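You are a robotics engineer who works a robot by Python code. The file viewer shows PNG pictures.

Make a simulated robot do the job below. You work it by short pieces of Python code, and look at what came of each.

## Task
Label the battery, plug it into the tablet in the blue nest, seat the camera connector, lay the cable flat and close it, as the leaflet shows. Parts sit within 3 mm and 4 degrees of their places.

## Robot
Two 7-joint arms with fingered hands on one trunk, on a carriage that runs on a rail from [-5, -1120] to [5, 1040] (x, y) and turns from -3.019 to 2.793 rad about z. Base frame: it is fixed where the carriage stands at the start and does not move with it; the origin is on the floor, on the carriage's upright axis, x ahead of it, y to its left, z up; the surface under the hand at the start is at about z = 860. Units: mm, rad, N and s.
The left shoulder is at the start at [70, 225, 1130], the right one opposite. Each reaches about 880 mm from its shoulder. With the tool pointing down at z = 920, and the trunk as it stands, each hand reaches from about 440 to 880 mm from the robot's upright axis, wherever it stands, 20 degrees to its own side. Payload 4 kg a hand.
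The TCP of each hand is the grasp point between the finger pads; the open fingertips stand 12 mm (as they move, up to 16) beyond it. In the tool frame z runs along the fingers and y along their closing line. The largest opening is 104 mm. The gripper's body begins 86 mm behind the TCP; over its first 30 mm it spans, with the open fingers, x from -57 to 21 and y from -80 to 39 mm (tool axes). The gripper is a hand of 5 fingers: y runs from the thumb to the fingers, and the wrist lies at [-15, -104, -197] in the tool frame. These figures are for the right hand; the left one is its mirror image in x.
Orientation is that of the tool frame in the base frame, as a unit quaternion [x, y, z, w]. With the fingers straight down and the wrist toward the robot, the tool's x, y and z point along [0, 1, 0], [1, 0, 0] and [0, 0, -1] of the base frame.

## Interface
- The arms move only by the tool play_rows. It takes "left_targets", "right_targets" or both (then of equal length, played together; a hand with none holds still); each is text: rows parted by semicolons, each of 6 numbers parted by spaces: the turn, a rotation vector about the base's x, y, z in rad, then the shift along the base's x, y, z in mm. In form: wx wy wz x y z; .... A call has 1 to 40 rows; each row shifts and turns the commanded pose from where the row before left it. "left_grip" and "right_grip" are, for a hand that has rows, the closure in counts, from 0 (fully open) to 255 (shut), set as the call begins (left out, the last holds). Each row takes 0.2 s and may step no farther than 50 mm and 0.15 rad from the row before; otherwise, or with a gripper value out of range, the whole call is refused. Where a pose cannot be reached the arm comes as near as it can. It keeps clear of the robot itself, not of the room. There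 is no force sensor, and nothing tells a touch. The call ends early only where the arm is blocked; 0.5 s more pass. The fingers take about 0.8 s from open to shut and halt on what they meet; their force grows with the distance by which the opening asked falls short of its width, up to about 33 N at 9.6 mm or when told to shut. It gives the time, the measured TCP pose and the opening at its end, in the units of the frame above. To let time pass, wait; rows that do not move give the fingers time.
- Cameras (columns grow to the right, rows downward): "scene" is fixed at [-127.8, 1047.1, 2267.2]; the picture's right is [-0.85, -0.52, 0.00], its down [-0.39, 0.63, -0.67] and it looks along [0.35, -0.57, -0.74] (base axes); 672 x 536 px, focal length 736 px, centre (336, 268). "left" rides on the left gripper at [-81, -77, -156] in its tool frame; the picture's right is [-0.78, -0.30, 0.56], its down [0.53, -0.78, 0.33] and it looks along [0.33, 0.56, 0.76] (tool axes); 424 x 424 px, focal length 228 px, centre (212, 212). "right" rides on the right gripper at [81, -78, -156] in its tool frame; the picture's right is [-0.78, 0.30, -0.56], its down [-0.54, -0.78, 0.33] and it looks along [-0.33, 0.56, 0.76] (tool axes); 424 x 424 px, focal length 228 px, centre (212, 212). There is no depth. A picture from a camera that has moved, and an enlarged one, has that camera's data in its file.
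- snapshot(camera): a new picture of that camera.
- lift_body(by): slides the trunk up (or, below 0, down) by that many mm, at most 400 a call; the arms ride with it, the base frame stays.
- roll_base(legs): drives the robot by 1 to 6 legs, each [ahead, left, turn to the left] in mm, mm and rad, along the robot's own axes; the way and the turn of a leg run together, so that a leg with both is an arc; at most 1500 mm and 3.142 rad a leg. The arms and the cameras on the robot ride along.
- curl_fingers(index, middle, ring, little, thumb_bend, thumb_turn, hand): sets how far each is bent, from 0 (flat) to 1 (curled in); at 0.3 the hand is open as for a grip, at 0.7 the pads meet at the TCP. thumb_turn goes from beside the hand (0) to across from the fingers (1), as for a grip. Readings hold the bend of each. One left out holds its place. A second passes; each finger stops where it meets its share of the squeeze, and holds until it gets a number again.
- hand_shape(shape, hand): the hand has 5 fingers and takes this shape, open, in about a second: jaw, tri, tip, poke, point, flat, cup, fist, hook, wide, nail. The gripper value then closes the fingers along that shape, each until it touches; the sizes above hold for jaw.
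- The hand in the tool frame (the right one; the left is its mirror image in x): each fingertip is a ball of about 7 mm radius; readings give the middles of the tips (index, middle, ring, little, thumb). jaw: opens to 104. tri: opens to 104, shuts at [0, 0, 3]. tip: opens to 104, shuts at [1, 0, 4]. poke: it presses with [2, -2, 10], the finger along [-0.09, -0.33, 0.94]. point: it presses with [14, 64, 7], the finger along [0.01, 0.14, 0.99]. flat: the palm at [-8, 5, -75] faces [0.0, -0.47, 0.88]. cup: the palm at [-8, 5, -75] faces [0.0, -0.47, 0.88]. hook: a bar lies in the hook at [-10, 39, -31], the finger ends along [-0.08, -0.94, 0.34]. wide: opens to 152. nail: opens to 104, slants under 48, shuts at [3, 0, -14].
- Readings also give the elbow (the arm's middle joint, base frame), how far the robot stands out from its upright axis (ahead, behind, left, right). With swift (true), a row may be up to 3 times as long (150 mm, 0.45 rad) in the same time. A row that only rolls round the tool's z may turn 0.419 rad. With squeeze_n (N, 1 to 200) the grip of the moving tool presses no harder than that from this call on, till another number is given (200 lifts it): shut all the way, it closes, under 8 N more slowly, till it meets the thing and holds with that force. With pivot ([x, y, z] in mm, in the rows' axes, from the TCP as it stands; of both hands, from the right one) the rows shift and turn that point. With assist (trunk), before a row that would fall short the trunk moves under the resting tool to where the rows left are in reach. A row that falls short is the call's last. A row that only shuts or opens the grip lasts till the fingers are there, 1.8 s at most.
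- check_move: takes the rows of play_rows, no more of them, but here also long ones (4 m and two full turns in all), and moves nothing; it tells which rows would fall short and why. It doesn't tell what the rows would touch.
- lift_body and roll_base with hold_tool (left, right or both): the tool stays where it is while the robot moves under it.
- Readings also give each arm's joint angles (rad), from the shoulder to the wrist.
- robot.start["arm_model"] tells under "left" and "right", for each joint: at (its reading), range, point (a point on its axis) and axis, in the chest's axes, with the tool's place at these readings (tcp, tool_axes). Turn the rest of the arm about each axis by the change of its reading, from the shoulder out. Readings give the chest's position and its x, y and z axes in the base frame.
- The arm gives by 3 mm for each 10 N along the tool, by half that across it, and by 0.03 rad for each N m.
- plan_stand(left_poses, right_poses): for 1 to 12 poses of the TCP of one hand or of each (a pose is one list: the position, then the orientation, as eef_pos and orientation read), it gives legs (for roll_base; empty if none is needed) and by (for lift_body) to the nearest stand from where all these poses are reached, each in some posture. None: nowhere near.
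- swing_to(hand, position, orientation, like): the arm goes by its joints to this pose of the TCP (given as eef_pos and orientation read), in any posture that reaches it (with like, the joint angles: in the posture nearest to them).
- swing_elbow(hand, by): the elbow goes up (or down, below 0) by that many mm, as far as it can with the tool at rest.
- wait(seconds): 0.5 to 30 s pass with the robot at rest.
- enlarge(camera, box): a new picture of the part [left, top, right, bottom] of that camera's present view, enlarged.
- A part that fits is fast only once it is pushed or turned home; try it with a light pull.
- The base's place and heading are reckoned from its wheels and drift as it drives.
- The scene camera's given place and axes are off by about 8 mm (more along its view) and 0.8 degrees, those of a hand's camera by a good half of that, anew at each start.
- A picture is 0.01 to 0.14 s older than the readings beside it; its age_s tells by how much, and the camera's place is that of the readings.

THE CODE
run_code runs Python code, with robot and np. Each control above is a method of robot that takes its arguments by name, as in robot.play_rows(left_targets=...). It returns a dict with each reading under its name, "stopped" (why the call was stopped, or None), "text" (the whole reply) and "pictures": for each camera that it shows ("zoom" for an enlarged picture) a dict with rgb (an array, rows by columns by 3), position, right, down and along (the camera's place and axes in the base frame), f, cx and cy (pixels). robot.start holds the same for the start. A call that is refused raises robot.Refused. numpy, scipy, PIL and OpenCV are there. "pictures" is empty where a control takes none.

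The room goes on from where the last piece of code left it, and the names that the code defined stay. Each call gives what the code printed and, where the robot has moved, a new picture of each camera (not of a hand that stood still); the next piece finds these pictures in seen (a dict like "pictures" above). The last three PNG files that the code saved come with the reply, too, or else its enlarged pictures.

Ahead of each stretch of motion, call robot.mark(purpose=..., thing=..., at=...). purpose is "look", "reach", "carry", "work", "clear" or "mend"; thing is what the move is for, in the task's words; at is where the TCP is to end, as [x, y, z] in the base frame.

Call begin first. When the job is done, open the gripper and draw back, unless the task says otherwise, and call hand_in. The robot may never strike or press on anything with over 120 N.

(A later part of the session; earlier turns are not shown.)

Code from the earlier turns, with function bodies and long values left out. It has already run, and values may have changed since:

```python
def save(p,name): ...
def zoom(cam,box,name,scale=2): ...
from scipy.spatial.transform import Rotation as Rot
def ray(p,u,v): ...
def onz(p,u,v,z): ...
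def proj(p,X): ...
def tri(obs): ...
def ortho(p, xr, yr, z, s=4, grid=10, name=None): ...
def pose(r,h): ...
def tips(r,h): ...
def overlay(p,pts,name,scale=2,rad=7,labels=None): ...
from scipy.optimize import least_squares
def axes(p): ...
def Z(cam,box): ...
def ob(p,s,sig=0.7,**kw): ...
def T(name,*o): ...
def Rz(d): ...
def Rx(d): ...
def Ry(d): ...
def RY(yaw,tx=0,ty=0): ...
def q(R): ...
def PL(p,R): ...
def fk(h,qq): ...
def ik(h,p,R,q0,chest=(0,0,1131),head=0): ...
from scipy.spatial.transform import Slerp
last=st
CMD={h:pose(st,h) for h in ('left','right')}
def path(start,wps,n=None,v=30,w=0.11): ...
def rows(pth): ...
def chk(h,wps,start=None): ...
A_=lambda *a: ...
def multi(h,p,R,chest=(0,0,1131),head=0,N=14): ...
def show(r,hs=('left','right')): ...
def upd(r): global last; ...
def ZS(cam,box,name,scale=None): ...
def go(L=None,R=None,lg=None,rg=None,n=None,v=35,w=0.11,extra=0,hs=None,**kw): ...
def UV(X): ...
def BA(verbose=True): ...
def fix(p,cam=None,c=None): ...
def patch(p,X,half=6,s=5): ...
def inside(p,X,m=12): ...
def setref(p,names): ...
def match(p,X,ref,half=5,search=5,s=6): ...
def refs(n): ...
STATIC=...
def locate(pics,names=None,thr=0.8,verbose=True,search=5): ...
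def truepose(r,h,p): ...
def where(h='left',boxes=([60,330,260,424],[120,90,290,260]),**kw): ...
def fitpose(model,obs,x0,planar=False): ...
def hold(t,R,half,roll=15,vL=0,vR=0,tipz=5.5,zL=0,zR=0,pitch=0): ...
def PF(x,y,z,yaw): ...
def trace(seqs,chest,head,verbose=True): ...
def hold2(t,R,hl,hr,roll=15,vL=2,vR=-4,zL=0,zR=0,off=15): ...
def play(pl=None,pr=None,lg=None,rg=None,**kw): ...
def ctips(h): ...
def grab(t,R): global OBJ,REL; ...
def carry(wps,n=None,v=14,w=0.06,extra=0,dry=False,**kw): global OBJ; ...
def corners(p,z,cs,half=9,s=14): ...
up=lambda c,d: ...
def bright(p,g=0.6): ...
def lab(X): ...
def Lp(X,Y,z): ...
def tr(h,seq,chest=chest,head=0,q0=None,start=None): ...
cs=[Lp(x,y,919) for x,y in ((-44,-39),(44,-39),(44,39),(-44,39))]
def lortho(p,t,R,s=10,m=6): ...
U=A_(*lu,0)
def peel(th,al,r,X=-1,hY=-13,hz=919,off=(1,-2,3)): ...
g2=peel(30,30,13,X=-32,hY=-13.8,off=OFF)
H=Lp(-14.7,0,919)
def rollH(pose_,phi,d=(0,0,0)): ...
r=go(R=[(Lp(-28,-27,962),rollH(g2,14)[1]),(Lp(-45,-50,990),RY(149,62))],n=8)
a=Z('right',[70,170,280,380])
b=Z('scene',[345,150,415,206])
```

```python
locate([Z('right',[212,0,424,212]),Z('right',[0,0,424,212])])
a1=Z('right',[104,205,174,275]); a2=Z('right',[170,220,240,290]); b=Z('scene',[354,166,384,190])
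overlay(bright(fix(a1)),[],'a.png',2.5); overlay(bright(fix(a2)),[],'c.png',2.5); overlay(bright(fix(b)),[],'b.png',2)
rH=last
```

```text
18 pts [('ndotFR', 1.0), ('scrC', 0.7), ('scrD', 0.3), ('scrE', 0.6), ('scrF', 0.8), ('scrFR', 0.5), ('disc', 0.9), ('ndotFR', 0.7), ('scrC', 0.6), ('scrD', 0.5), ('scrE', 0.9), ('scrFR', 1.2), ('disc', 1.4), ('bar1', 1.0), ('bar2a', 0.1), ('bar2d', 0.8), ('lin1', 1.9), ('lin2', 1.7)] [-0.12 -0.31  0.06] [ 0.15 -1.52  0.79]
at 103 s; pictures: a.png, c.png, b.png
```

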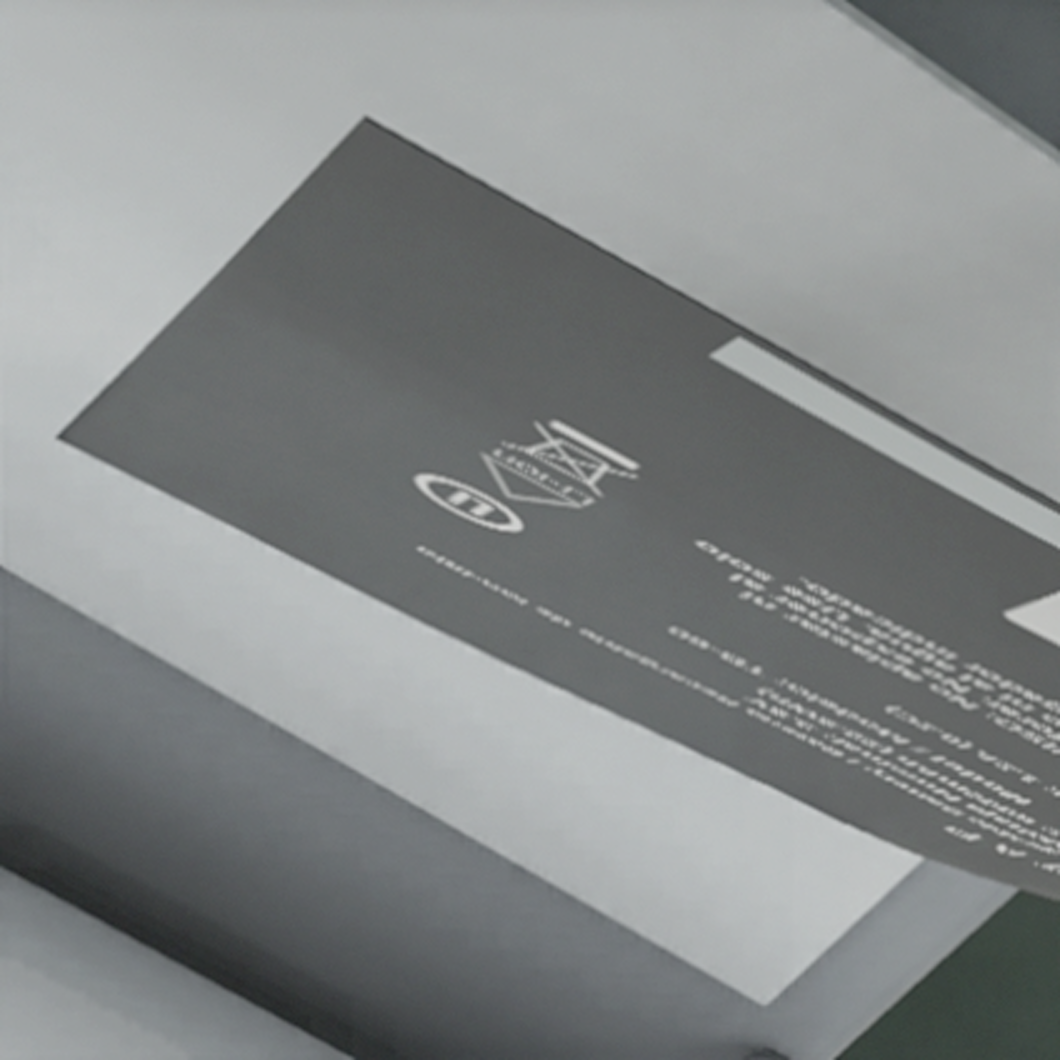

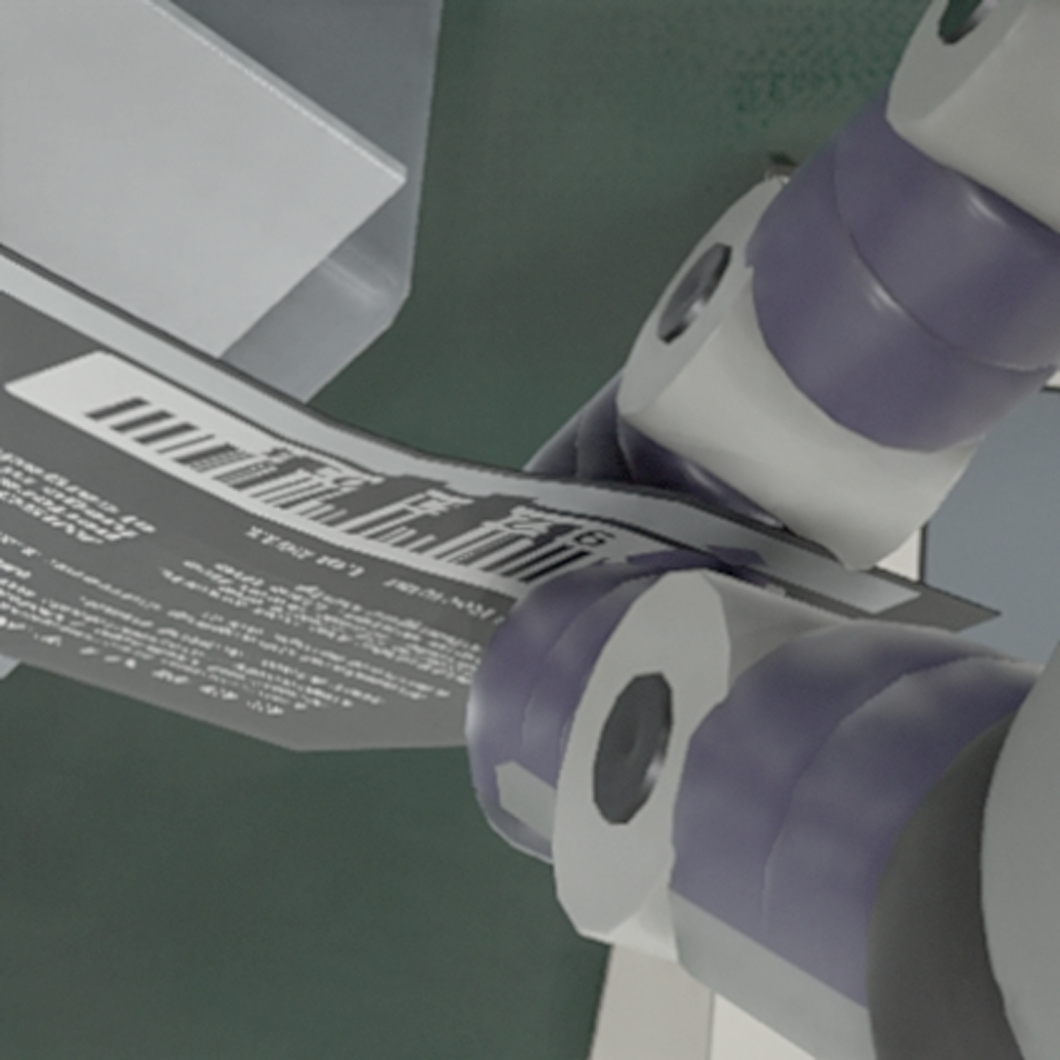

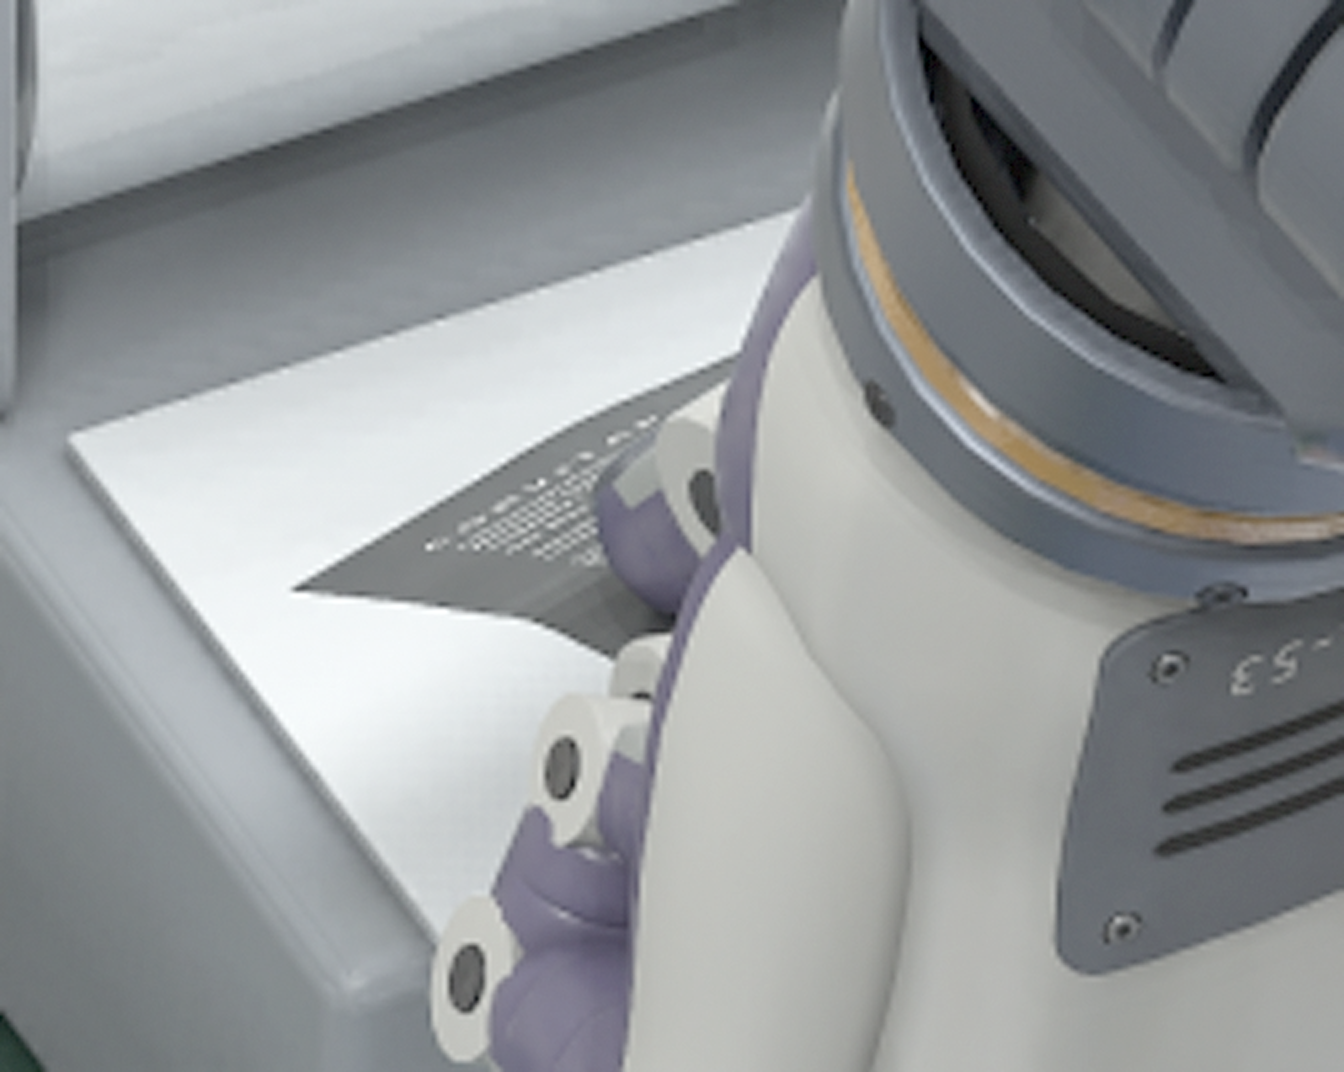

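```python
from scipy.optimize import minimize
hx,hy=88/6,13.
def Hrot(ax,pt,a):
    c,s=np.cos(a),np.sin(a); T_=np.eye(4)
    T_[:3,:3]=[[1,0,0],[0,c,-s],[0,s,c]] if ax==0 else [[c,0,s],[0,1,0],[-s,0,c]]
    T_[:3,3]=pt-T_[:3,:3]@pt; return T_
def tiles(F,a):
    WL=F@Hrot(0,A_(0,-hy,0),a[0]); C=WL@Hrot(1,A_(-hx,0,0),a[1]); WR=C@Hrot(1,A_(hx,0,0),a[2])
    return {(-1,-1):F,(-1,0):WL,(-1,1):WL@Hrot(0,A_(0,hy,0),a[3]),(0,0):C,(0,-1):C@Hrot(0,A_(0,-hy,0),a[4]),(0,1):C@Hrot(0,A_(0,hy,0),a[5]),
            (1,0):WR,(1,-1):WR@Hrot(0,A_(0,-hy,0),a[6]),(1,1):WR@Hrot(0,A_(0,hy,0),a[7])}
def lpt(Ts,x,y):
    k=(int(np.sign(x)*(abs(x)>hx)),int(np.sign(y)*(abs(y)>hy))); return (Ts[k]@A_(x,y,0,1))[:3]
def tcorners(Ts): return np.array([(T_@A_(k[0]*2*hx+sx*hx,k[1]*2*hy+sy*hy,0,1))[:3] for k,T_ in Ts.items() for sx in(-1,1) for sy in (-1,1)])
def hang(F,kx,ky,floor=None,a0=None,extra=None):
    K=A_(kx,ky,ky,kx,kx,kx,kx,kx)
    def E(a):
        Ts=tiles(F,a); e=.5*K@(a*a)+sum((T_@A_(k[0]*2*hx,k[1]*2*hy,0,1))[2]-F[2,3] for k,T_ in Ts.items())
        if floor is not None: e+=5*np.sum(np.minimum(tcorners(Ts)[:,2]-floor,0)**2)
        if extra: e+=extra(Ts)
        return e
    return minimize(E,np.zeros(8) if a0 is None else a0,method='BFGS',options={'gtol':1e-3}).x
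def T4(t,R): T_=np.eye(4); T_[:3,:3]=R; T_[:3,3]=t; return T_
LP={'lab1':(-44,39),'lab2':(44,39),'lab3':(44,-39),'lab4':(-44,-39),'st1':(-39.8,-38.1),'st2':(26.1,-38.1),'li':(26,6.1),'kink':(-44,-13),'bcTR':(5.3,-20.5),'bcBR':(5.3,-33)}
# label axes in the tool frame when pinched square: X=+x, Y=+z, Z=-y
Rlt=np.array([[1,0,0],[0,0,-1],[0,1,0.]])
def grip(x):
    R=Rot.from_rotvec(np.radians(x[3:6])).as_matrix()@Rlt
    return T4(A_(0.4,-2.5,3.6)-R@A_(x[0],x[1],x[2]),R)
tp,tR=truepose(rH,'right',a1); print(tp-CMD['right'][0])
obsH=[(a1,2.5,{'lab3':(366,116),'lab2':(56,437),'st2':(739,337),'li':(469,502)}),(a2,2.5,{'lab4':(1002,614),'st1':(920,594),'lab1':(298,750),'bcTR':(0,387),'bcBR':(103,350)}),(b,2,{'lab1':(291,589)})]
obsH=[(fix(p),s,d) for p,s,d in obsH]
def f(x):
    Ts=tiles(T4(tp,tR)@grip(x),np.radians(x[6:14]))
    e=[(proj(p,lpt(Ts,*LP[n]))-np.array(uv)/s) for p,s,d in obsH for n,uv in d.items()]
    return np.concatenate(e+[[x[2]/1.],x[9:14]/3,[(x[0]+32)/5,(x[1]+27)/5]])
s=least_squares(f,np.r_[-32,-27,0,np.zeros(11)]); print(s.x,s.fun.round(1))
Ts=tiles(T4(tp,tR)@grip(s.x),np.radians(s.x[6:14])); print({n:lab(lpt(Ts,*LP[n])) for n in ('lab1','lab2','lab3','lab4')})
def f2(x):
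    F=T4(tp,tR)@grip(x); Ts=tiles(F,hang(F,x[6],x[7]))
    e=[(proj(p,lpt(Ts,*LP[n]))-np.array(uv)/s) for p,s,d in obsH for n,uv in d.items()]
    return np.concatenate(e+[[x[2]/1.],[(x[0]+32)/5,(x[1]+27)/5]])
s2=least_squares(f2,np.r_[s.x[:6],400,400],diff_step=None,x_scale=[1,1,1,1,1,1,30,30],jac=lambda x:np.array([(f2(x+d)-f2(x-d))/(2*d.max()) for d in np.diag([.1]*6+[5,5])]).T); print(s2.x,s2.fun.round(1))
F=T4(tp,tR)@grip(s2.x); aa=hang(F,*s2.x[6:8]); print(np.degrees(aa)); Ts=tiles(F,aa); print({n:lab(lpt(Ts,*LP[n])) for n in ('lab1','lab2','lab3','lab4')})
```

```text
[-0.49  0.13 -0.5 ]
[-31.94 -22.92  -0.25   1.95  -0.2  -12.6   -7.72   8.93   1.87   0.61   1.06  -0.     1.11  -0.49] [ 0.7  0.8  0.8  0.5  0.9  0.2  1.4  0.2 -0.6 -0.4  2.   0.5 -0.  -1.5 -2.4 -0.5 -1.7 -0.9  0.4 -1.9 -0.3  0.2  0.4 -0.   0.4 -0.2  0.   0.8]
{'lab1': array([-57.9,   4.7, 955.2]), 'lab2': array([ 29. ,  12.3, 964. ]), 'lab3': array([  30.4,  -53. , 1006.6]), 'lab4': array([-55.6, -62.3, 994.9])}
[ -31.89  -23.     -0.35    3.23   -0.17  -11.46  597.04 1095.08] [ 0.7  0.8  1.   0.2  0.9  0.1  1.1  0.8 -0.6 -0.1  2.1  0.3 -0.1 -1.6 -2.4 -0.5 -1.7 -1.1  0.4 -1.9 -0.4  0.   0.8]
[-8.82  7.69  1.93 -1.01  1.05 -1.03  1.06 -1.03]
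{'lab1': array([-57.9,   4.7, 955.2]), 'lab2': array([ 29. ,  12.3, 964. ]), 'lab3': array([  30.4,  -53. , 1006.6]), 'lab4': array([-55.7, -62.2, 994.8])}
at 103 s; pictures: none, as the robot has not moved
```

```python
GX=s2.x[:6].copy(); KX,KY=s2.x[6:8]
def ontool(p,u,v,x):
    o,d=ray(fix(p),u,v); o=tR.T@(o-tp); d=tR.T@d; return o+d*(x-o[0])/d[0]
print('DIP',ontool(a2,695/2.5,293/2.5,10),'PIP',ontool(a,832/2.5,247/2.5,14), 'thumb IP',ontool(a2,633/2.5,747/2.5,10))
for uv in ((465,978),(562,767)): print('little',ontool(b,uv[0]/2,uv[1]/2,-50))
G=grip(GX)
Rlab0=Rz(-90.2)
def flapF(al,h,roll=0):
    R=Rlab0@Ry(roll)@Rx(-al); return T4(A_(0,0,h)-R@A_(GX[0],GX[1],0),R)
for al in (25,35,45,55):
    for h in (30,24,20,17,14):
        F=flapF(al,h); aa=hang(F,KX,KY,floor=0); Ts=tiles(F,aa); Hd=F@np.linalg.inv(G)
        pts={'tip':A_(1.1,2.6,4.2),'dip':A_(3,20,-12),'pip':A_(6,36,-34)}
        print(al,h,np.degrees(aa).round(0),'rear tilt',[round(np.degrees(np.arcsin(-Ts[(i,1)][2,1])),1) for i in(-1,0,1)],'rear z',[round(lpt(Ts,x,39)[2],1) for x in(-44,0,44)],'rear x',[round(lpt(Ts,x,39)[0],1) for x in(-44,0,44)],{k:(Hd@np.r_[v,1])[[0,2]].round(0).tolist() for k,v in pts.items()})
```

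```text
DIP [10.    8.05 -9.99] PIP [ 14.    15.42 -35.3 ] thumb IP [ 10.   -18.63 -19.03]
little [-50.     6.89 -45.65]
little [-50.   -16.07 -74.32]
25 30 [-3.  3. -0. -1.  1. -1.  1.  3.] rear tilt [np.float64(28.6), np.float64(28.1), np.float64(24.9)] rear z [np.float64(1.3), np.float64(0.7), np.float64(-0.2)] rear x [np.float64(55.0), np.float64(54.5), np.float64(53.9)] {'tip': [-2.0, 25.0], 'dip': [-25.0, 17.0], 'pip': [-52.0, 13.0]}
25 24 [ 3.  2. -0. -1.  1.  1.  1.  3.] rear tilt [np.float64(22.7), np.float64(20.7), np.float64(19.1)] rear z [np.float64(-0.0), np.float64(0.4), np.float64(-0.2)] rear x [np.float64(57.2), np.float64(57.2), np.float64(56.8)] {'tip': [-2.0, 19.0], 'dip': [-25.0, 11.0], 'pip': [-52.0, 7.0]}
25 20 [ 7.  1. -0.  1.  1.  2.  1.  3.] rear tilt [np.float64(17.4), np.float64(15.9), np.float64(14.9)] rear z [np.float64(-0.0), np.float64(0.2), np.float64(-0.2)] rear x [np.float64(58.6), np.float64(58.6), np.float64(58.3)] {'tip': [-2.0, 15.0], 'dip': [-25.0, 7.0], 'pip': [-52.0, 3.0]}
25 17 [10.  1. -0.  2.  1.  3.  1.  3.] rear tilt [np.float64(13.5), np.float64(12.5), np.float64(11.8)] rear z [np.float64(-0.1), np.float64(0.1), np.float64(-0.2)] rear x [np.float64(59.5), np.float64(59.4), np.float64(59.1)] {'tip': [-2.0, 12.0], 'dip': [-25.0, 4.0], 'pip': [-52.0, 0.0]}
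25 14 [13.  1. -0.  2.  1.  3.  1.  3.] rear tilt [np.float64(9.7), np.float64(9.0), np.float64(8.7)] rear z [np.float64(-0.1), np.float64(0.0), np.float64(-0.2)] rear x [np.float64(60.2), np.float64(60.0), np.float64(59.8)] {'tip': [-2.0, 9.0], 'dip': [-25.0, 1.0], 'pip': [-52.0, -3.0]}
35 30 [ 7.  1. -0.  1.  1.  2.  1.  3.] rear tilt [np.float64(27.5), np.float64(26.2), np.float64(25.3)] rear z [np.float64(-0.0), np.float64(0.2), np.float64(-0.2)] rear x [np.float64(54.2), np.float64(54.2), np.float64(53.8)] {'tip': [-3.0, 25.0], 'dip': [-26.0, 22.0], 'pip': [-54.0, 22.0]}
35 24 [13.  1. -0.  2.  1.  3.  1.  3.] rear tilt [np.float64(19.4), np.float64(18.9), np.float64(18.5)] rear z [np.float64(-0.1), np.float64(-0.0), np.float64(-0.2)] rear x [np.float64(56.9), np.float64(56.7), np.float64(56.5)] {'tip': [-3.0, 19.0], 'dip': [-26.0, 16.0], 'pip': [-54.0, 16.0]}
35 20 [17.  0. -0.  3.  1.  4.  1.  4.] rear tilt [np.float64(14.3), np.float64(14.1), np.float64(13.8)] rear z [np.float64(-0.1), np.float64(-0.1), np.float64(-0.2)] rear x [np.float64(58.2), np.float64(58.0), np.float64(57.8)] {'tip': [-3.0, 15.0], 'dip': [-26.0, 12.0], 'pip': [-54.0, 12.0]}
35 17 [20.  0. -0.  4.  1.  4.  1.  4.] rear tilt [np.float64(10.6), np.float64(10.5), np.float64(10.2)] rear z [np.float64(-0.1), np.float64(-0.1), np.float64(-0.2)] rear x [np.float64(58.9), np.float64(58.8), np.float64(58.6)] {'tip': [-3.0, 12.0], 'dip': [-26.0, 9.0], 'pip': [-54.0, 9.0]}
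35 14 [23.  0. -0.  5.  1.  5.  1.  5.] rear tilt [np.float64(7.0), np.float64(6.9), np.float64(6.7)] rear z [np.float64(-0.1), np.float64(-0.1), np.float64(-0.2)] rear x [np.float64(59.5), np.float64(59.4), np.float64(59.2)] {'tip': [-3.0, 9.0], 'dip': [-26.0, 6.0], 'pip': [-54.0, 6.0]}
45 30 [17.  0. -0.  3.  1.  4.  1.  4.] rear tilt [np.float64(24.6), np.float64(24.4), np.float64(24.1)] rear z [np.float64(-0.1), np.float64(-0.1), np.float64(-0.2)] rear x [np.float64(53.7), np.float64(53.6), np.float64(53.4)] {'tip': [-4.0, 26.0], 'dip': [-27.0, 26.0], 'pip': [-54.0, 32.0]}
45 24 [24.  0. -0.  5.  1.  5.  1.  5.] rear tilt [np.float64(16.8), np.float64(16.7), np.float64(16.6)] rear z [np.float64(-0.1), np.float64(-0.1), np.float64(-0.2)] rear x [np.float64(56.2), np.float64(56.0), np.float64(55.9)] {'tip': [-4.0, 20.0], 'dip': [-27.0, 20.0], 'pip': [-54.0, 26.0]}
45 20 [28.  0. -0.  5.  1.  5.  1.  6.] rear tilt [np.float64(11.9), np.float64(11.8), np.float64(11.7)] rear z [np.float64(-0.1), np.float64(-0.1), np.float64(-0.2)] rear x [np.float64(57.4), np.float64(57.2), np.float64(57.1)] {'tip': [-4.0, 16.0], 'dip': [-27.0, 16.0], 'pip': [-54.0, 22.0]}
45 17 [31.  0. -0.  6.  1.  6.  1.  6.] rear tilt [np.float64(8.2), np.float64(8.2), np.float64(8.2)] rear z [np.float64(-0.1), np.float64(-0.1), np.float64(-0.2)] rear x [np.float64(58.1), np.float64(57.9), np.float64(57.7)] {'tip': [-4.0, 13.0], 'dip': [-27.0, 13.0], 'pip': [-54.0, 19.0]}
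45 14 [34. -0.  0.  7.  1.  7.  1.  6.] rear tilt [np.float64(4.6), np.float64(4.6), np.float64(4.6)] rear z [np.float64(-0.2), np.float64(-0.2), np.float64(-0.1)] rear x [np.float64(58.5), np.float64(58.4), np.float64(58.2)] {'tip': [-4.0, 10.0], 'dip': [-27.0, 10.0], 'pip': [-54.0, 16.0]}
55 30 [27.  0. -0.  5.  1.  5.  1.  5.] rear tilt [np.float64(22.3), np.float64(22.3), np.float64(22.2)] rear z [np.float64(-0.1), np.float64(-0.1), np.float64(-0.2)] rear x [np.float64(52.9), np.float64(52.7), np.float64(52.5)] {'tip': [-4.0, 27.0], 'dip': [-28.0, 31.0], 'pip': [-53.0, 41.0]}
55 24 [34. -0.  0.  7.  1.  7.  1.  6.] rear tilt [np.float64(14.6), np.float64(14.7), np.float64(14.7)] rear z [np.float64(-0.2), np.float64(-0.2), np.float64(-0.1)] rear x [np.float64(55.2), np.float64(55.0), np.float64(54.9)] {'tip': [-4.0, 21.0], 'dip': [-28.0, 25.0], 'pip': [-53.0, 35.0]}
55 20 [38. -0.  0.  7.  1.  7.  1.  7.] rear tilt [np.float64(9.7), np.float64(9.8), np.float64(9.9)] rear z [np.float64(-0.2), np.float64(-0.2), np.float64(-0.1)] rear x [np.float64(56.3), np.float64(56.1), np.float64(56.0)] {'tip': [-4.0, 17.0], 'dip': [-28.0, 21.0], 'pip': [-53.0, 31.0]}
55 17 [41. -0.  0.  8.  1.  8.  1.  8.] rear tilt [np.float64(6.0), np.float64(6.2), np.float64(6.4)] rear z [np.float64(-0.2), np.float64(-0.2), np.float64(-0.1)] rear x [np.float64(56.9), np.float64(56.7), np.float64(56.6)] {'tip': [-4.0, 14.0], 'dip': [-28.0, 18.0], 'pip': [-53.0, 28.0]}
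55 14 [44. -0.  0.  8.  1.  8.  1.  8.] rear tilt [np.float64(2.4), np.float64(2.6), np.float64(2.9)] rear z [np.float64(-0.2), np.float64(-0.2), np.float64(-0.1)] rear x [np.float64(57.3), np.float64(57.1), np.float64(57.0)] {'tip': [-4.0, 11.0], 'dip': [-28.0, 15.0], 'pip': [-53.0, 25.0]}
at 103 s; pictures: none, as the robot has not moved
```

```python
ZB=877.4; LT=A_(410.6,-23.2,ZB)
def rpose(al,h,xr,dy=0,yaw=0,roll=0):
    """right TCP for flap slant al, pinch h over the battery, far edge xr ahead of the pinch"""
    F=flapF(al,h,roll); Hd=T4(LT+A_(39-xr,-GX[0]+dy,0),Rz(yaw))@F@np.linalg.inv(G); return (Hd[:3,3],Hd[:3,:3])
for h in (40,30,27,25):
    for roll in (0,-2,-3):
        F=flapF(21,h,roll); aa=hang(F,KX,KY,floor=0); Ts=tiles(F,aa); print(h,roll,np.degrees(aa).round(0),[lpt(Ts,x,39).round(1) for x in(-44,0,44)])
PT=A_(-14,64,7)
def lpose(p,R): return (np.array(p,float)-R@PT,R)
for yaw in (-110,-130,-150):
    Rq=RY(yaw); print(yaw); tr('left',[lpose((480,0,955),Rq),lpose((436.6,-23.2,877),Rq)])
tr('right',[rpose(21,70,56),rpose(21,28,56),rpose(45,17,58)])
```

```text
40 0 [-9.  8.  2. -1.  1. -1.  1. -1.] [array([54. , 11.9,  9.6]), array([ 52.8, -31.9,   7.9]), array([ 49.1, -75.3,   1.9])]
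40 -2 [-9.  8.  2. -1.  1. -1.  1. -1.] [array([54. , 10.9,  9.2]), array([ 52.8, -33. ,   9. ]), array([ 49.1, -76.6,   4.5])]
40 -3 [-9.  8.  2. -1.  1. -1.  1. -1.] [array([54. , 10.3,  9.1]), array([ 52.8, -33.5,   9.6]), array([ 49.1, -77.2,   5.8])]
30 0 [-5.  5.  0. -1.  1. -1.  1.  2.] [array([55.9, 11.9,  3.1]), array([ 55.2, -32. ,   2.1]), array([ 54. , -75.9,  -0.1])]
30 -2 [-6.  6.  1. -1.  1. -1.  1.  1.] [array([55.3, 10.9,  1.6]), array([ 54.5, -33. ,   1.8]), array([ 52.5, -76.9,  -0.1])]
30 -3 [-7.  6.  1. -1.  1. -1.  1.  0.] [array([55. , 10.4,  0.8]), array([ 54.1, -33.5,   1.7]), array([ 51.7, -77.4,  -0.1])]
27 0 [-3.  4. -0. -1.  1. -1.  1.  3.] [array([56.6, 11.9,  1.6]), array([ 56.1, -32. ,   0.8]), array([ 55.5, -76. ,  -0.2])]
27 -2 [-5.  5.  0. -1.  1. -1.  1.  2.] [array([56., 11.,  0.]), array([ 55.4, -32.9,   0.5]), array([ 54.2, -76.9,  -0.1])]
27 -3 [-5.  5.  1. -0.  1. -1.  1.  1.] [array([56.1, 10.5, -0. ]), array([ 55.2, -33.4,   0.8]), array([ 53.5, -77.4,  -0.1])]
25 0 [-2.  3. -0. -1.  1. -0.  1.  3.] [array([57.2, 11.9,  1. ]), array([ 56.9, -32.1,   0.7]), array([ 56.4, -76.1,  -0.2])]
25 -2 [-3.  4.  0. -1.  1. -1.  1.  2.] [array([56.9, 11. , -0. ]), array([ 56.3, -32.9,   0.5]), array([ 55.2, -76.9,  -0.1])]
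25 -3 [-3.  5.  1.  0.  1. -1.  1.  1.] [array([57. , 10.6, -0.1]), array([ 56.1, -33.3,   0.5]), array([ 54.6, -77.3,  -0.1])]
-110
   l [ 1.13  0.54 -1.29  1.47  1.77 -1.27 -1.14] 0.0 0.44 [ 346.  382. 1166.]
   l [ 0.95  0.51 -1.29  1.51  1.61 -1.16 -1.12] 0.0 0.75 [ 322.  374. 1115.]
-130
   l [ 1.25  0.37 -1.42  1.2   1.93 -1.44 -1.52] 0.0 0.45 [ 379.  329. 1191.]
   l [ 1.07  0.35 -1.4   1.26  1.78 -1.33 -1.5 ] 0.0 0.58 [ 358.  324. 1138.]
-150
   l [ 1.34  0.17 -1.57  0.93  2.03 -1.61 -1.89] 0.0 0.4 [ 400.  264. 1214.]
   l [ 1.18  0.16 -1.54  1.01  1.89 -1.49 -1.85] 0.0 0.41 [ 383.  261. 1161.]
   r [ 1.27  0.22 -1.94  2.2   0.57 -1.56 -0.89] 0.0 0.3 [ 389. -280. 1184.]
   r [ 1.02  0.28 -1.84  2.12  0.38 -1.58 -1.07] 0.0 0.32 [ 350. -301. 1111.]
   r [ 1.16  0.32 -1.75  2.    0.97 -1.36 -1.23] 0.0 0.4 [ 371. -312. 1156.]
at 103 s; pictures: none, as the robot has not moved
```

```python
robot.mark(purpose='carry',thing='label',at=[float(v) for v in rpose(22,45,53)[0]])
r=upd(robot.hand_shape(shape='point',hand='left')); print(r['left_fingertips'],r['left_bend'])
Rq=RY(-125)
hov=rpose(22,45,53)
mid=Slerp([0,1],Rot.from_matrix([CMD['right'][1],hov[1]]))
WL=[(A_(480,20,965),RY(-75)),lpose((480,-5,950),Rq)]
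WR=[(A_(500,-230,985),mid(.35).as_matrix()),(A_(420,-130,962),mid(.8).as_matrix()),(A_(398,-40,948),hov[1]),hov]
n=20
pl=path(CMD['left'],WL,n=16); pl+= [pl[-1]]*4; pr=path(CMD['right'],WR,n=20,v=25)
print(hov[0],robot.check_move(left_targets=rows(pl),right_targets=rows(pr))['text'])
for i in range(0,21,2): print(i,pl[i][0].round(),pr[i][0].round(), 'Lcam',(pl[i][0]+pl[i][1]@A_(-81,-77,-156)).round(),'Rwrist',(pr[i][0]+pr[i][1]@A_(-15,-104,-197)).round())
```

```text
[[-14.0, 62.9, -1.0], [9.9, -7.8, -51.9], [25.3, -10.3, -59.7], [36.9, -9.6, -60.5], [-18.9, 33.4, -26.9]] [0.29, 0.96, 0.98, 0.96, 1.0, 0.58]
[392.2    9.59 921.46] every row is in reach
left fingertips at the last pose, as now bent (base frame): [[481.0, -4.0, 957.0], [541.0, 40.0, 1008.0], [555.0, 33.0, 1016.0], [564.0, 26.0, 1017.0], [494.0, 23.0, 983.0]]
right fingertips at the last pose, as now bent (base frame): [[395.0, 8.0, 918.0], [341.0, 18.0, 950.0], [336.0, 33.0, 958.0], [334.0, 45.0, 963.0], [398.0, 8.0, 927.0]]
0 [425. -45. 950.] [ 575. -280.  990.] Lcam [ 317.  -73. 1106.] Rwrist [ 476. -203. 1174.]
2 [436. -30. 954.] [ 554. -268.  989.] Lcam [ 325.  -43. 1110.] Rwrist [ 449. -198. 1174.]
4 [453.  -6. 960.] [ 520. -246.  987.] Lcam [ 342.    6. 1116.] Rwrist [ 408. -188. 1172.]
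6 [469.  12. 964.] [ 490. -221.  984.] Lcam [ 364.   48. 1120.] Rwrist [ 372. -175. 1168.]
8 [484.  22. 965.] [ 461. -192.  977.] Lcam [ 389.   81. 1121.] Rwrist [ 338. -158. 1160.]
10 [497.  30. 965.] [ 436. -160.  969.] Lcam [ 418.  109. 1121.] Rwrist [ 309. -137. 1151.]
12 [510.  35. 963.] [ 418. -126.  961.] Lcam [ 451.  130. 1119.] Rwrist [ 288. -115. 1142.]
14 [522.  39. 960.] [407. -87. 956.] Lcam [ 485.  144. 1116.] Rwrist [ 275.  -84. 1136.]
16 [528.  39. 957.] [399. -47. 950.] Lcam [ 506.  149. 1113.] Rwrist [ 266.  -52. 1129.]
18 [528.  39. 957.] [394. -11. 935.] Lcam [ 506.  149. 1113.] Rwrist [ 261.  -17. 1114.]
20 [528.  39. 957.] [392.  10. 921.] Lcam [ 506.  149. 1113.] Rwrist [ 259.    4. 1100.]
at 105 s; pictures: scene, left
```

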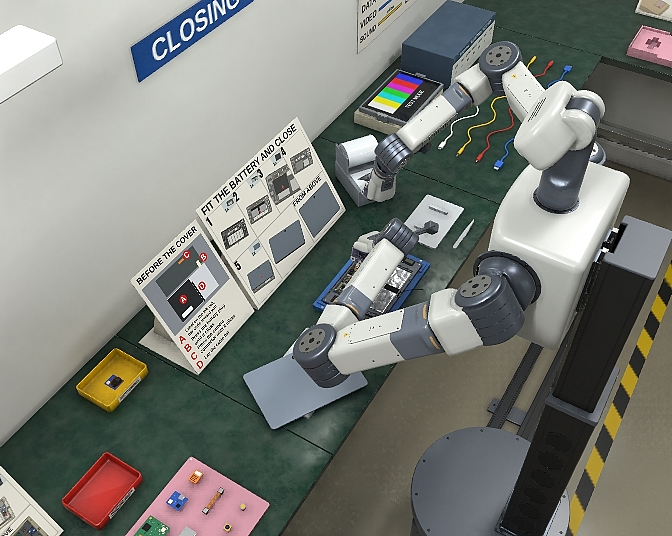

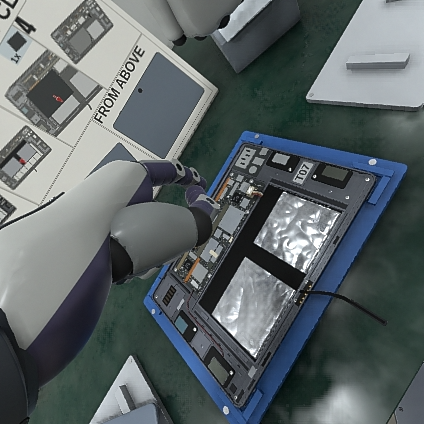

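```python
r=play(pl,pr)
a=ZS('right',[70,170,280,380],'a.png'); c=ZS('left',[100,80,340,320],'c.png')
```

```text
t 109.5 stopped None
left [529.   39.3 957.4] err [ 0.82 -0.1   0.4 ] [ 0.    0.   -0.17] gap 96.0 q [1.211, 0.398, -1.389, 1.246, 1.887, -1.384, -1.44] elbow [371.7, 336.3, 1181.9]
   tips [[-14.1, 62.1, 0.8], [10.5, -6.6, -56.3], [24.7, -9.9, -62.6], [37.1, -9.2, -66.9], [-16.8, 31.0, -26.1]] [0.29, 1.0, 1.0, 1.0, 1.0, 0.87]
right [393.5  10.2 922.6] err [1.3  0.61 1.14] [-0.32  0.04 -0.07] gap 0.0 q [1.288, 0.197, -2.016, 2.136, 0.564, -1.475, -0.859] elbow [392.8, -272.6, 1188.9]
   tips [[1.1, 2.6, 4.2], [-9.5, -2.3, -58.4], [-25.1, -3.8, -66.3], [-37.0, -4.7, -69.8], [-0.4, -7.6, 3.1]] [0.7, 1.0, 1.0, 1.0, 0.7, 1.0]
at 109 s; pictures: scene, right, left, a.png, c.png
```

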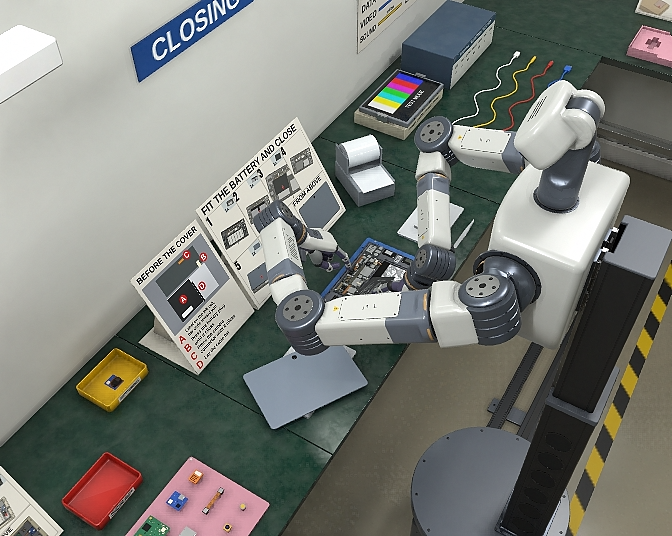

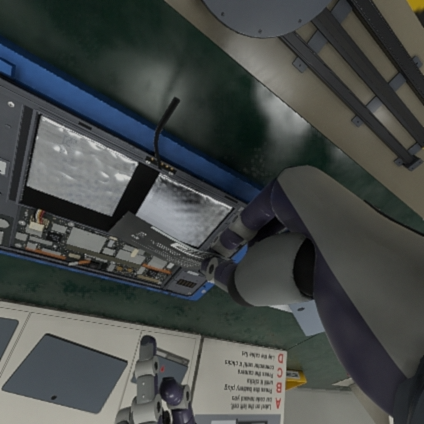

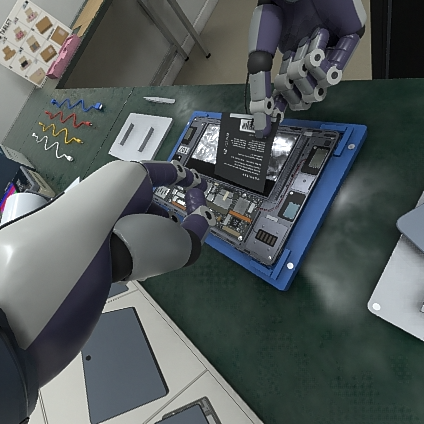

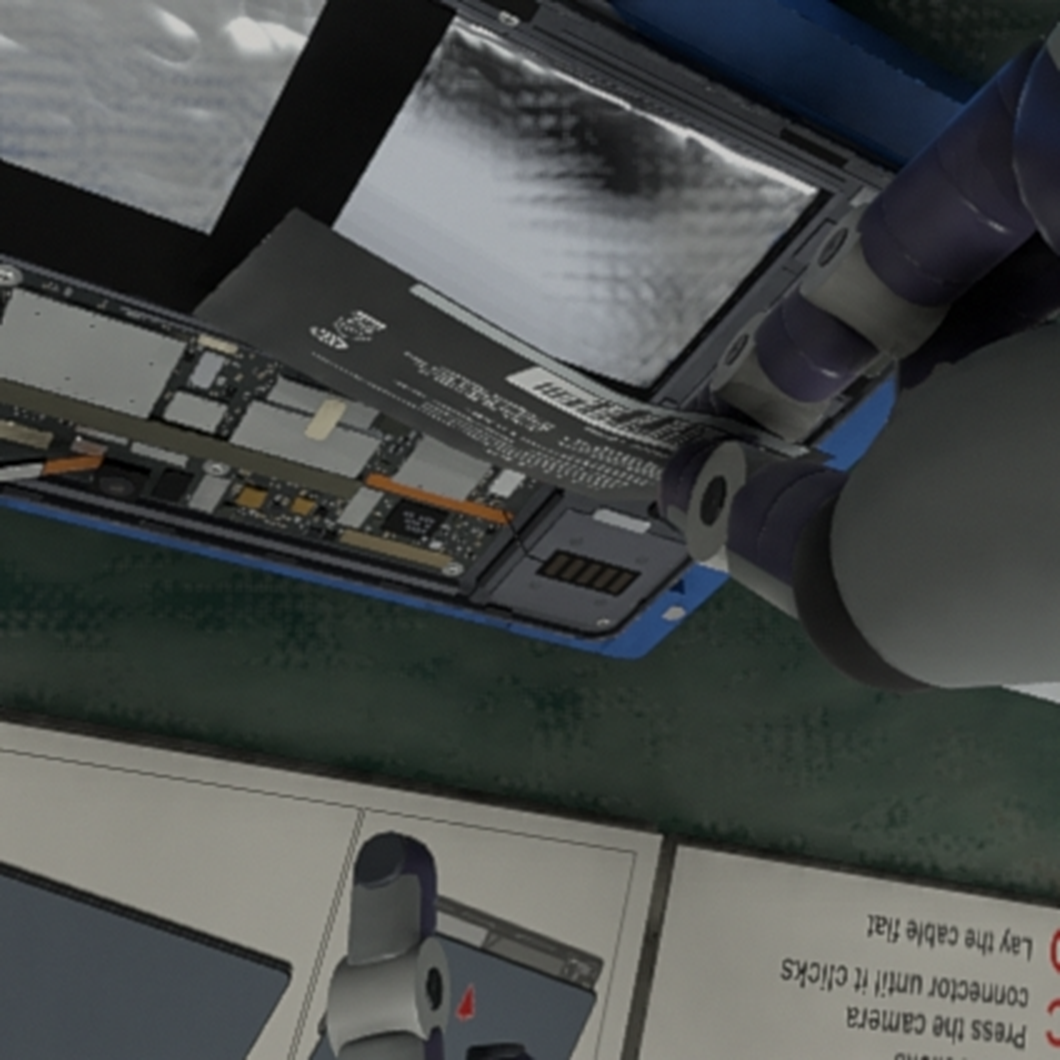

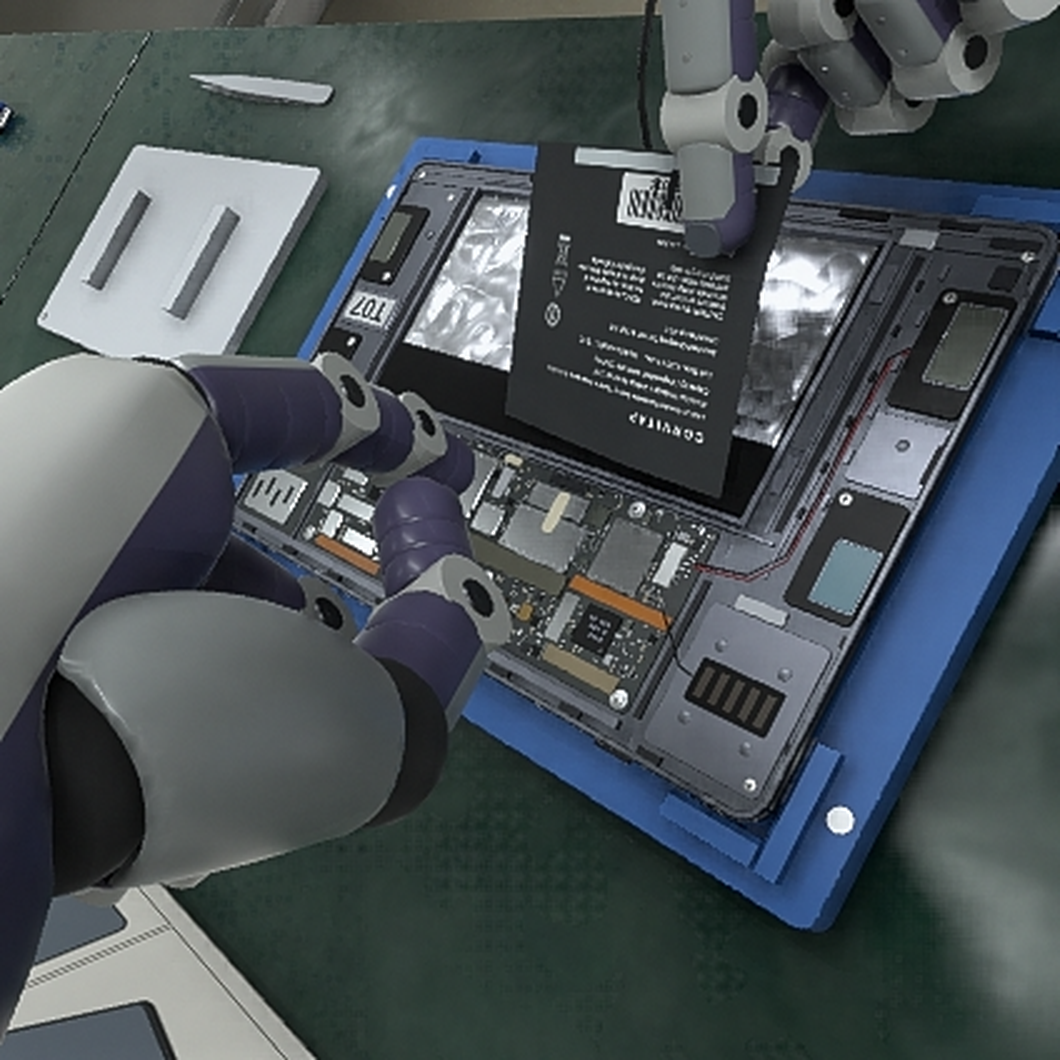

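```python
print(STATIC)
locate([Z('right',[0,150,130,280]),Z('right',[100,180,230,310]),Z('right',[0,60,200,260])])
locate([Z('left',[230,190,330,290]),Z('left',[270,110,370,210]),Z('left',[160,100,260,200]),Z('left',[180,170,280,270])])
a1=Z('right',[102,200,172,270]); c1=Z('left',[205,105,295,205]); a2=Z('right',[170,220,240,290])
F=T4(*CMD['right'])@grip(GX); Ts=tiles(F,hang(F,KX,KY)); pred=[lpt(Ts,*LP[n]) for n in ('lab1','lab2','lab3','lab4','li','st1','st2')]; print(np.array(pred))
tg=[LT+A_(y,-x,0) for x,y in ((-44,39),(44,39),(44,-39),(-44,-39))]
overlay(bright(fix(a1)),pred,'a.png',2.5,rad=1); overlay(bright(fix(c1)),pred+tg,'c.png',2.5,rad=1);overlay(bright(fix(a2)),pred,'b.png',2.5,rad=1)
```

```text
['ndotNR', 'ndotFR', 'ndotNL', 'ndotFL', 'scrA', 'scrB', 'scrC', 'scrD', 'scrE', 'scrF', 'scrG', 'scrFL', 'scrFR', 'scrM', 'scrJ', 'scrK', 'scrN', 'scrH', 'scrI', 'disc', 'sdot', 'bar1', 'bar2a', 'bar2b', 'bar2c', 'bar2d', 'dimple1', 'dimple2', 'dimple3', 'twz', 'lin1', 'lin2', 'cdot']
16 pts [('scrE', 0.6), ('scrF', 1.5), ('scrFR', 1.0), ('scrM', 0.6), ('ndotFL', 3.5), ('scrFL', 0.4), ('scrM', 0.5), ('scrK', 2.4), ('dimple1', 1.7), ('dimple2', 0.9), ('dimple3', 0.5), ('scrB', 1.1), ('scrE', 0.5), ('scrF', 1.4), ('scrFR', 0.5), ('scrH', 6.5)] [ 0.1  -0.24  0.19] [ 0.5  -0.38  0.98]
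11 pts [('ndotFL', 0.8), ('scrFL', 0.5), ('scrK', 0.6), ('dimple1', 0.4), ('dimple2', 1.5), ('dimple3', 1.3), ('ndotNL', 0.8), ('scrFL', 0.6), ('scrK', 0.6), ('dimple1', 0.3), ('dimple2', 1.5)] [ 0.06  0.24 -0.31] [-0.23  0.5  -0.14]
[[450.08  20.61 891.2 ]
 [445.15 -66.6  883.6 ]
 [378.53 -66.37 924.15]
 [381.81  20.85 928.39]
 [418.93 -48.85 903.7 ]
 [382.63  16.65 928.06]
 [380.93 -48.73 926.27]]
at 109 s; pictures: a.png, c.png, b.png
```

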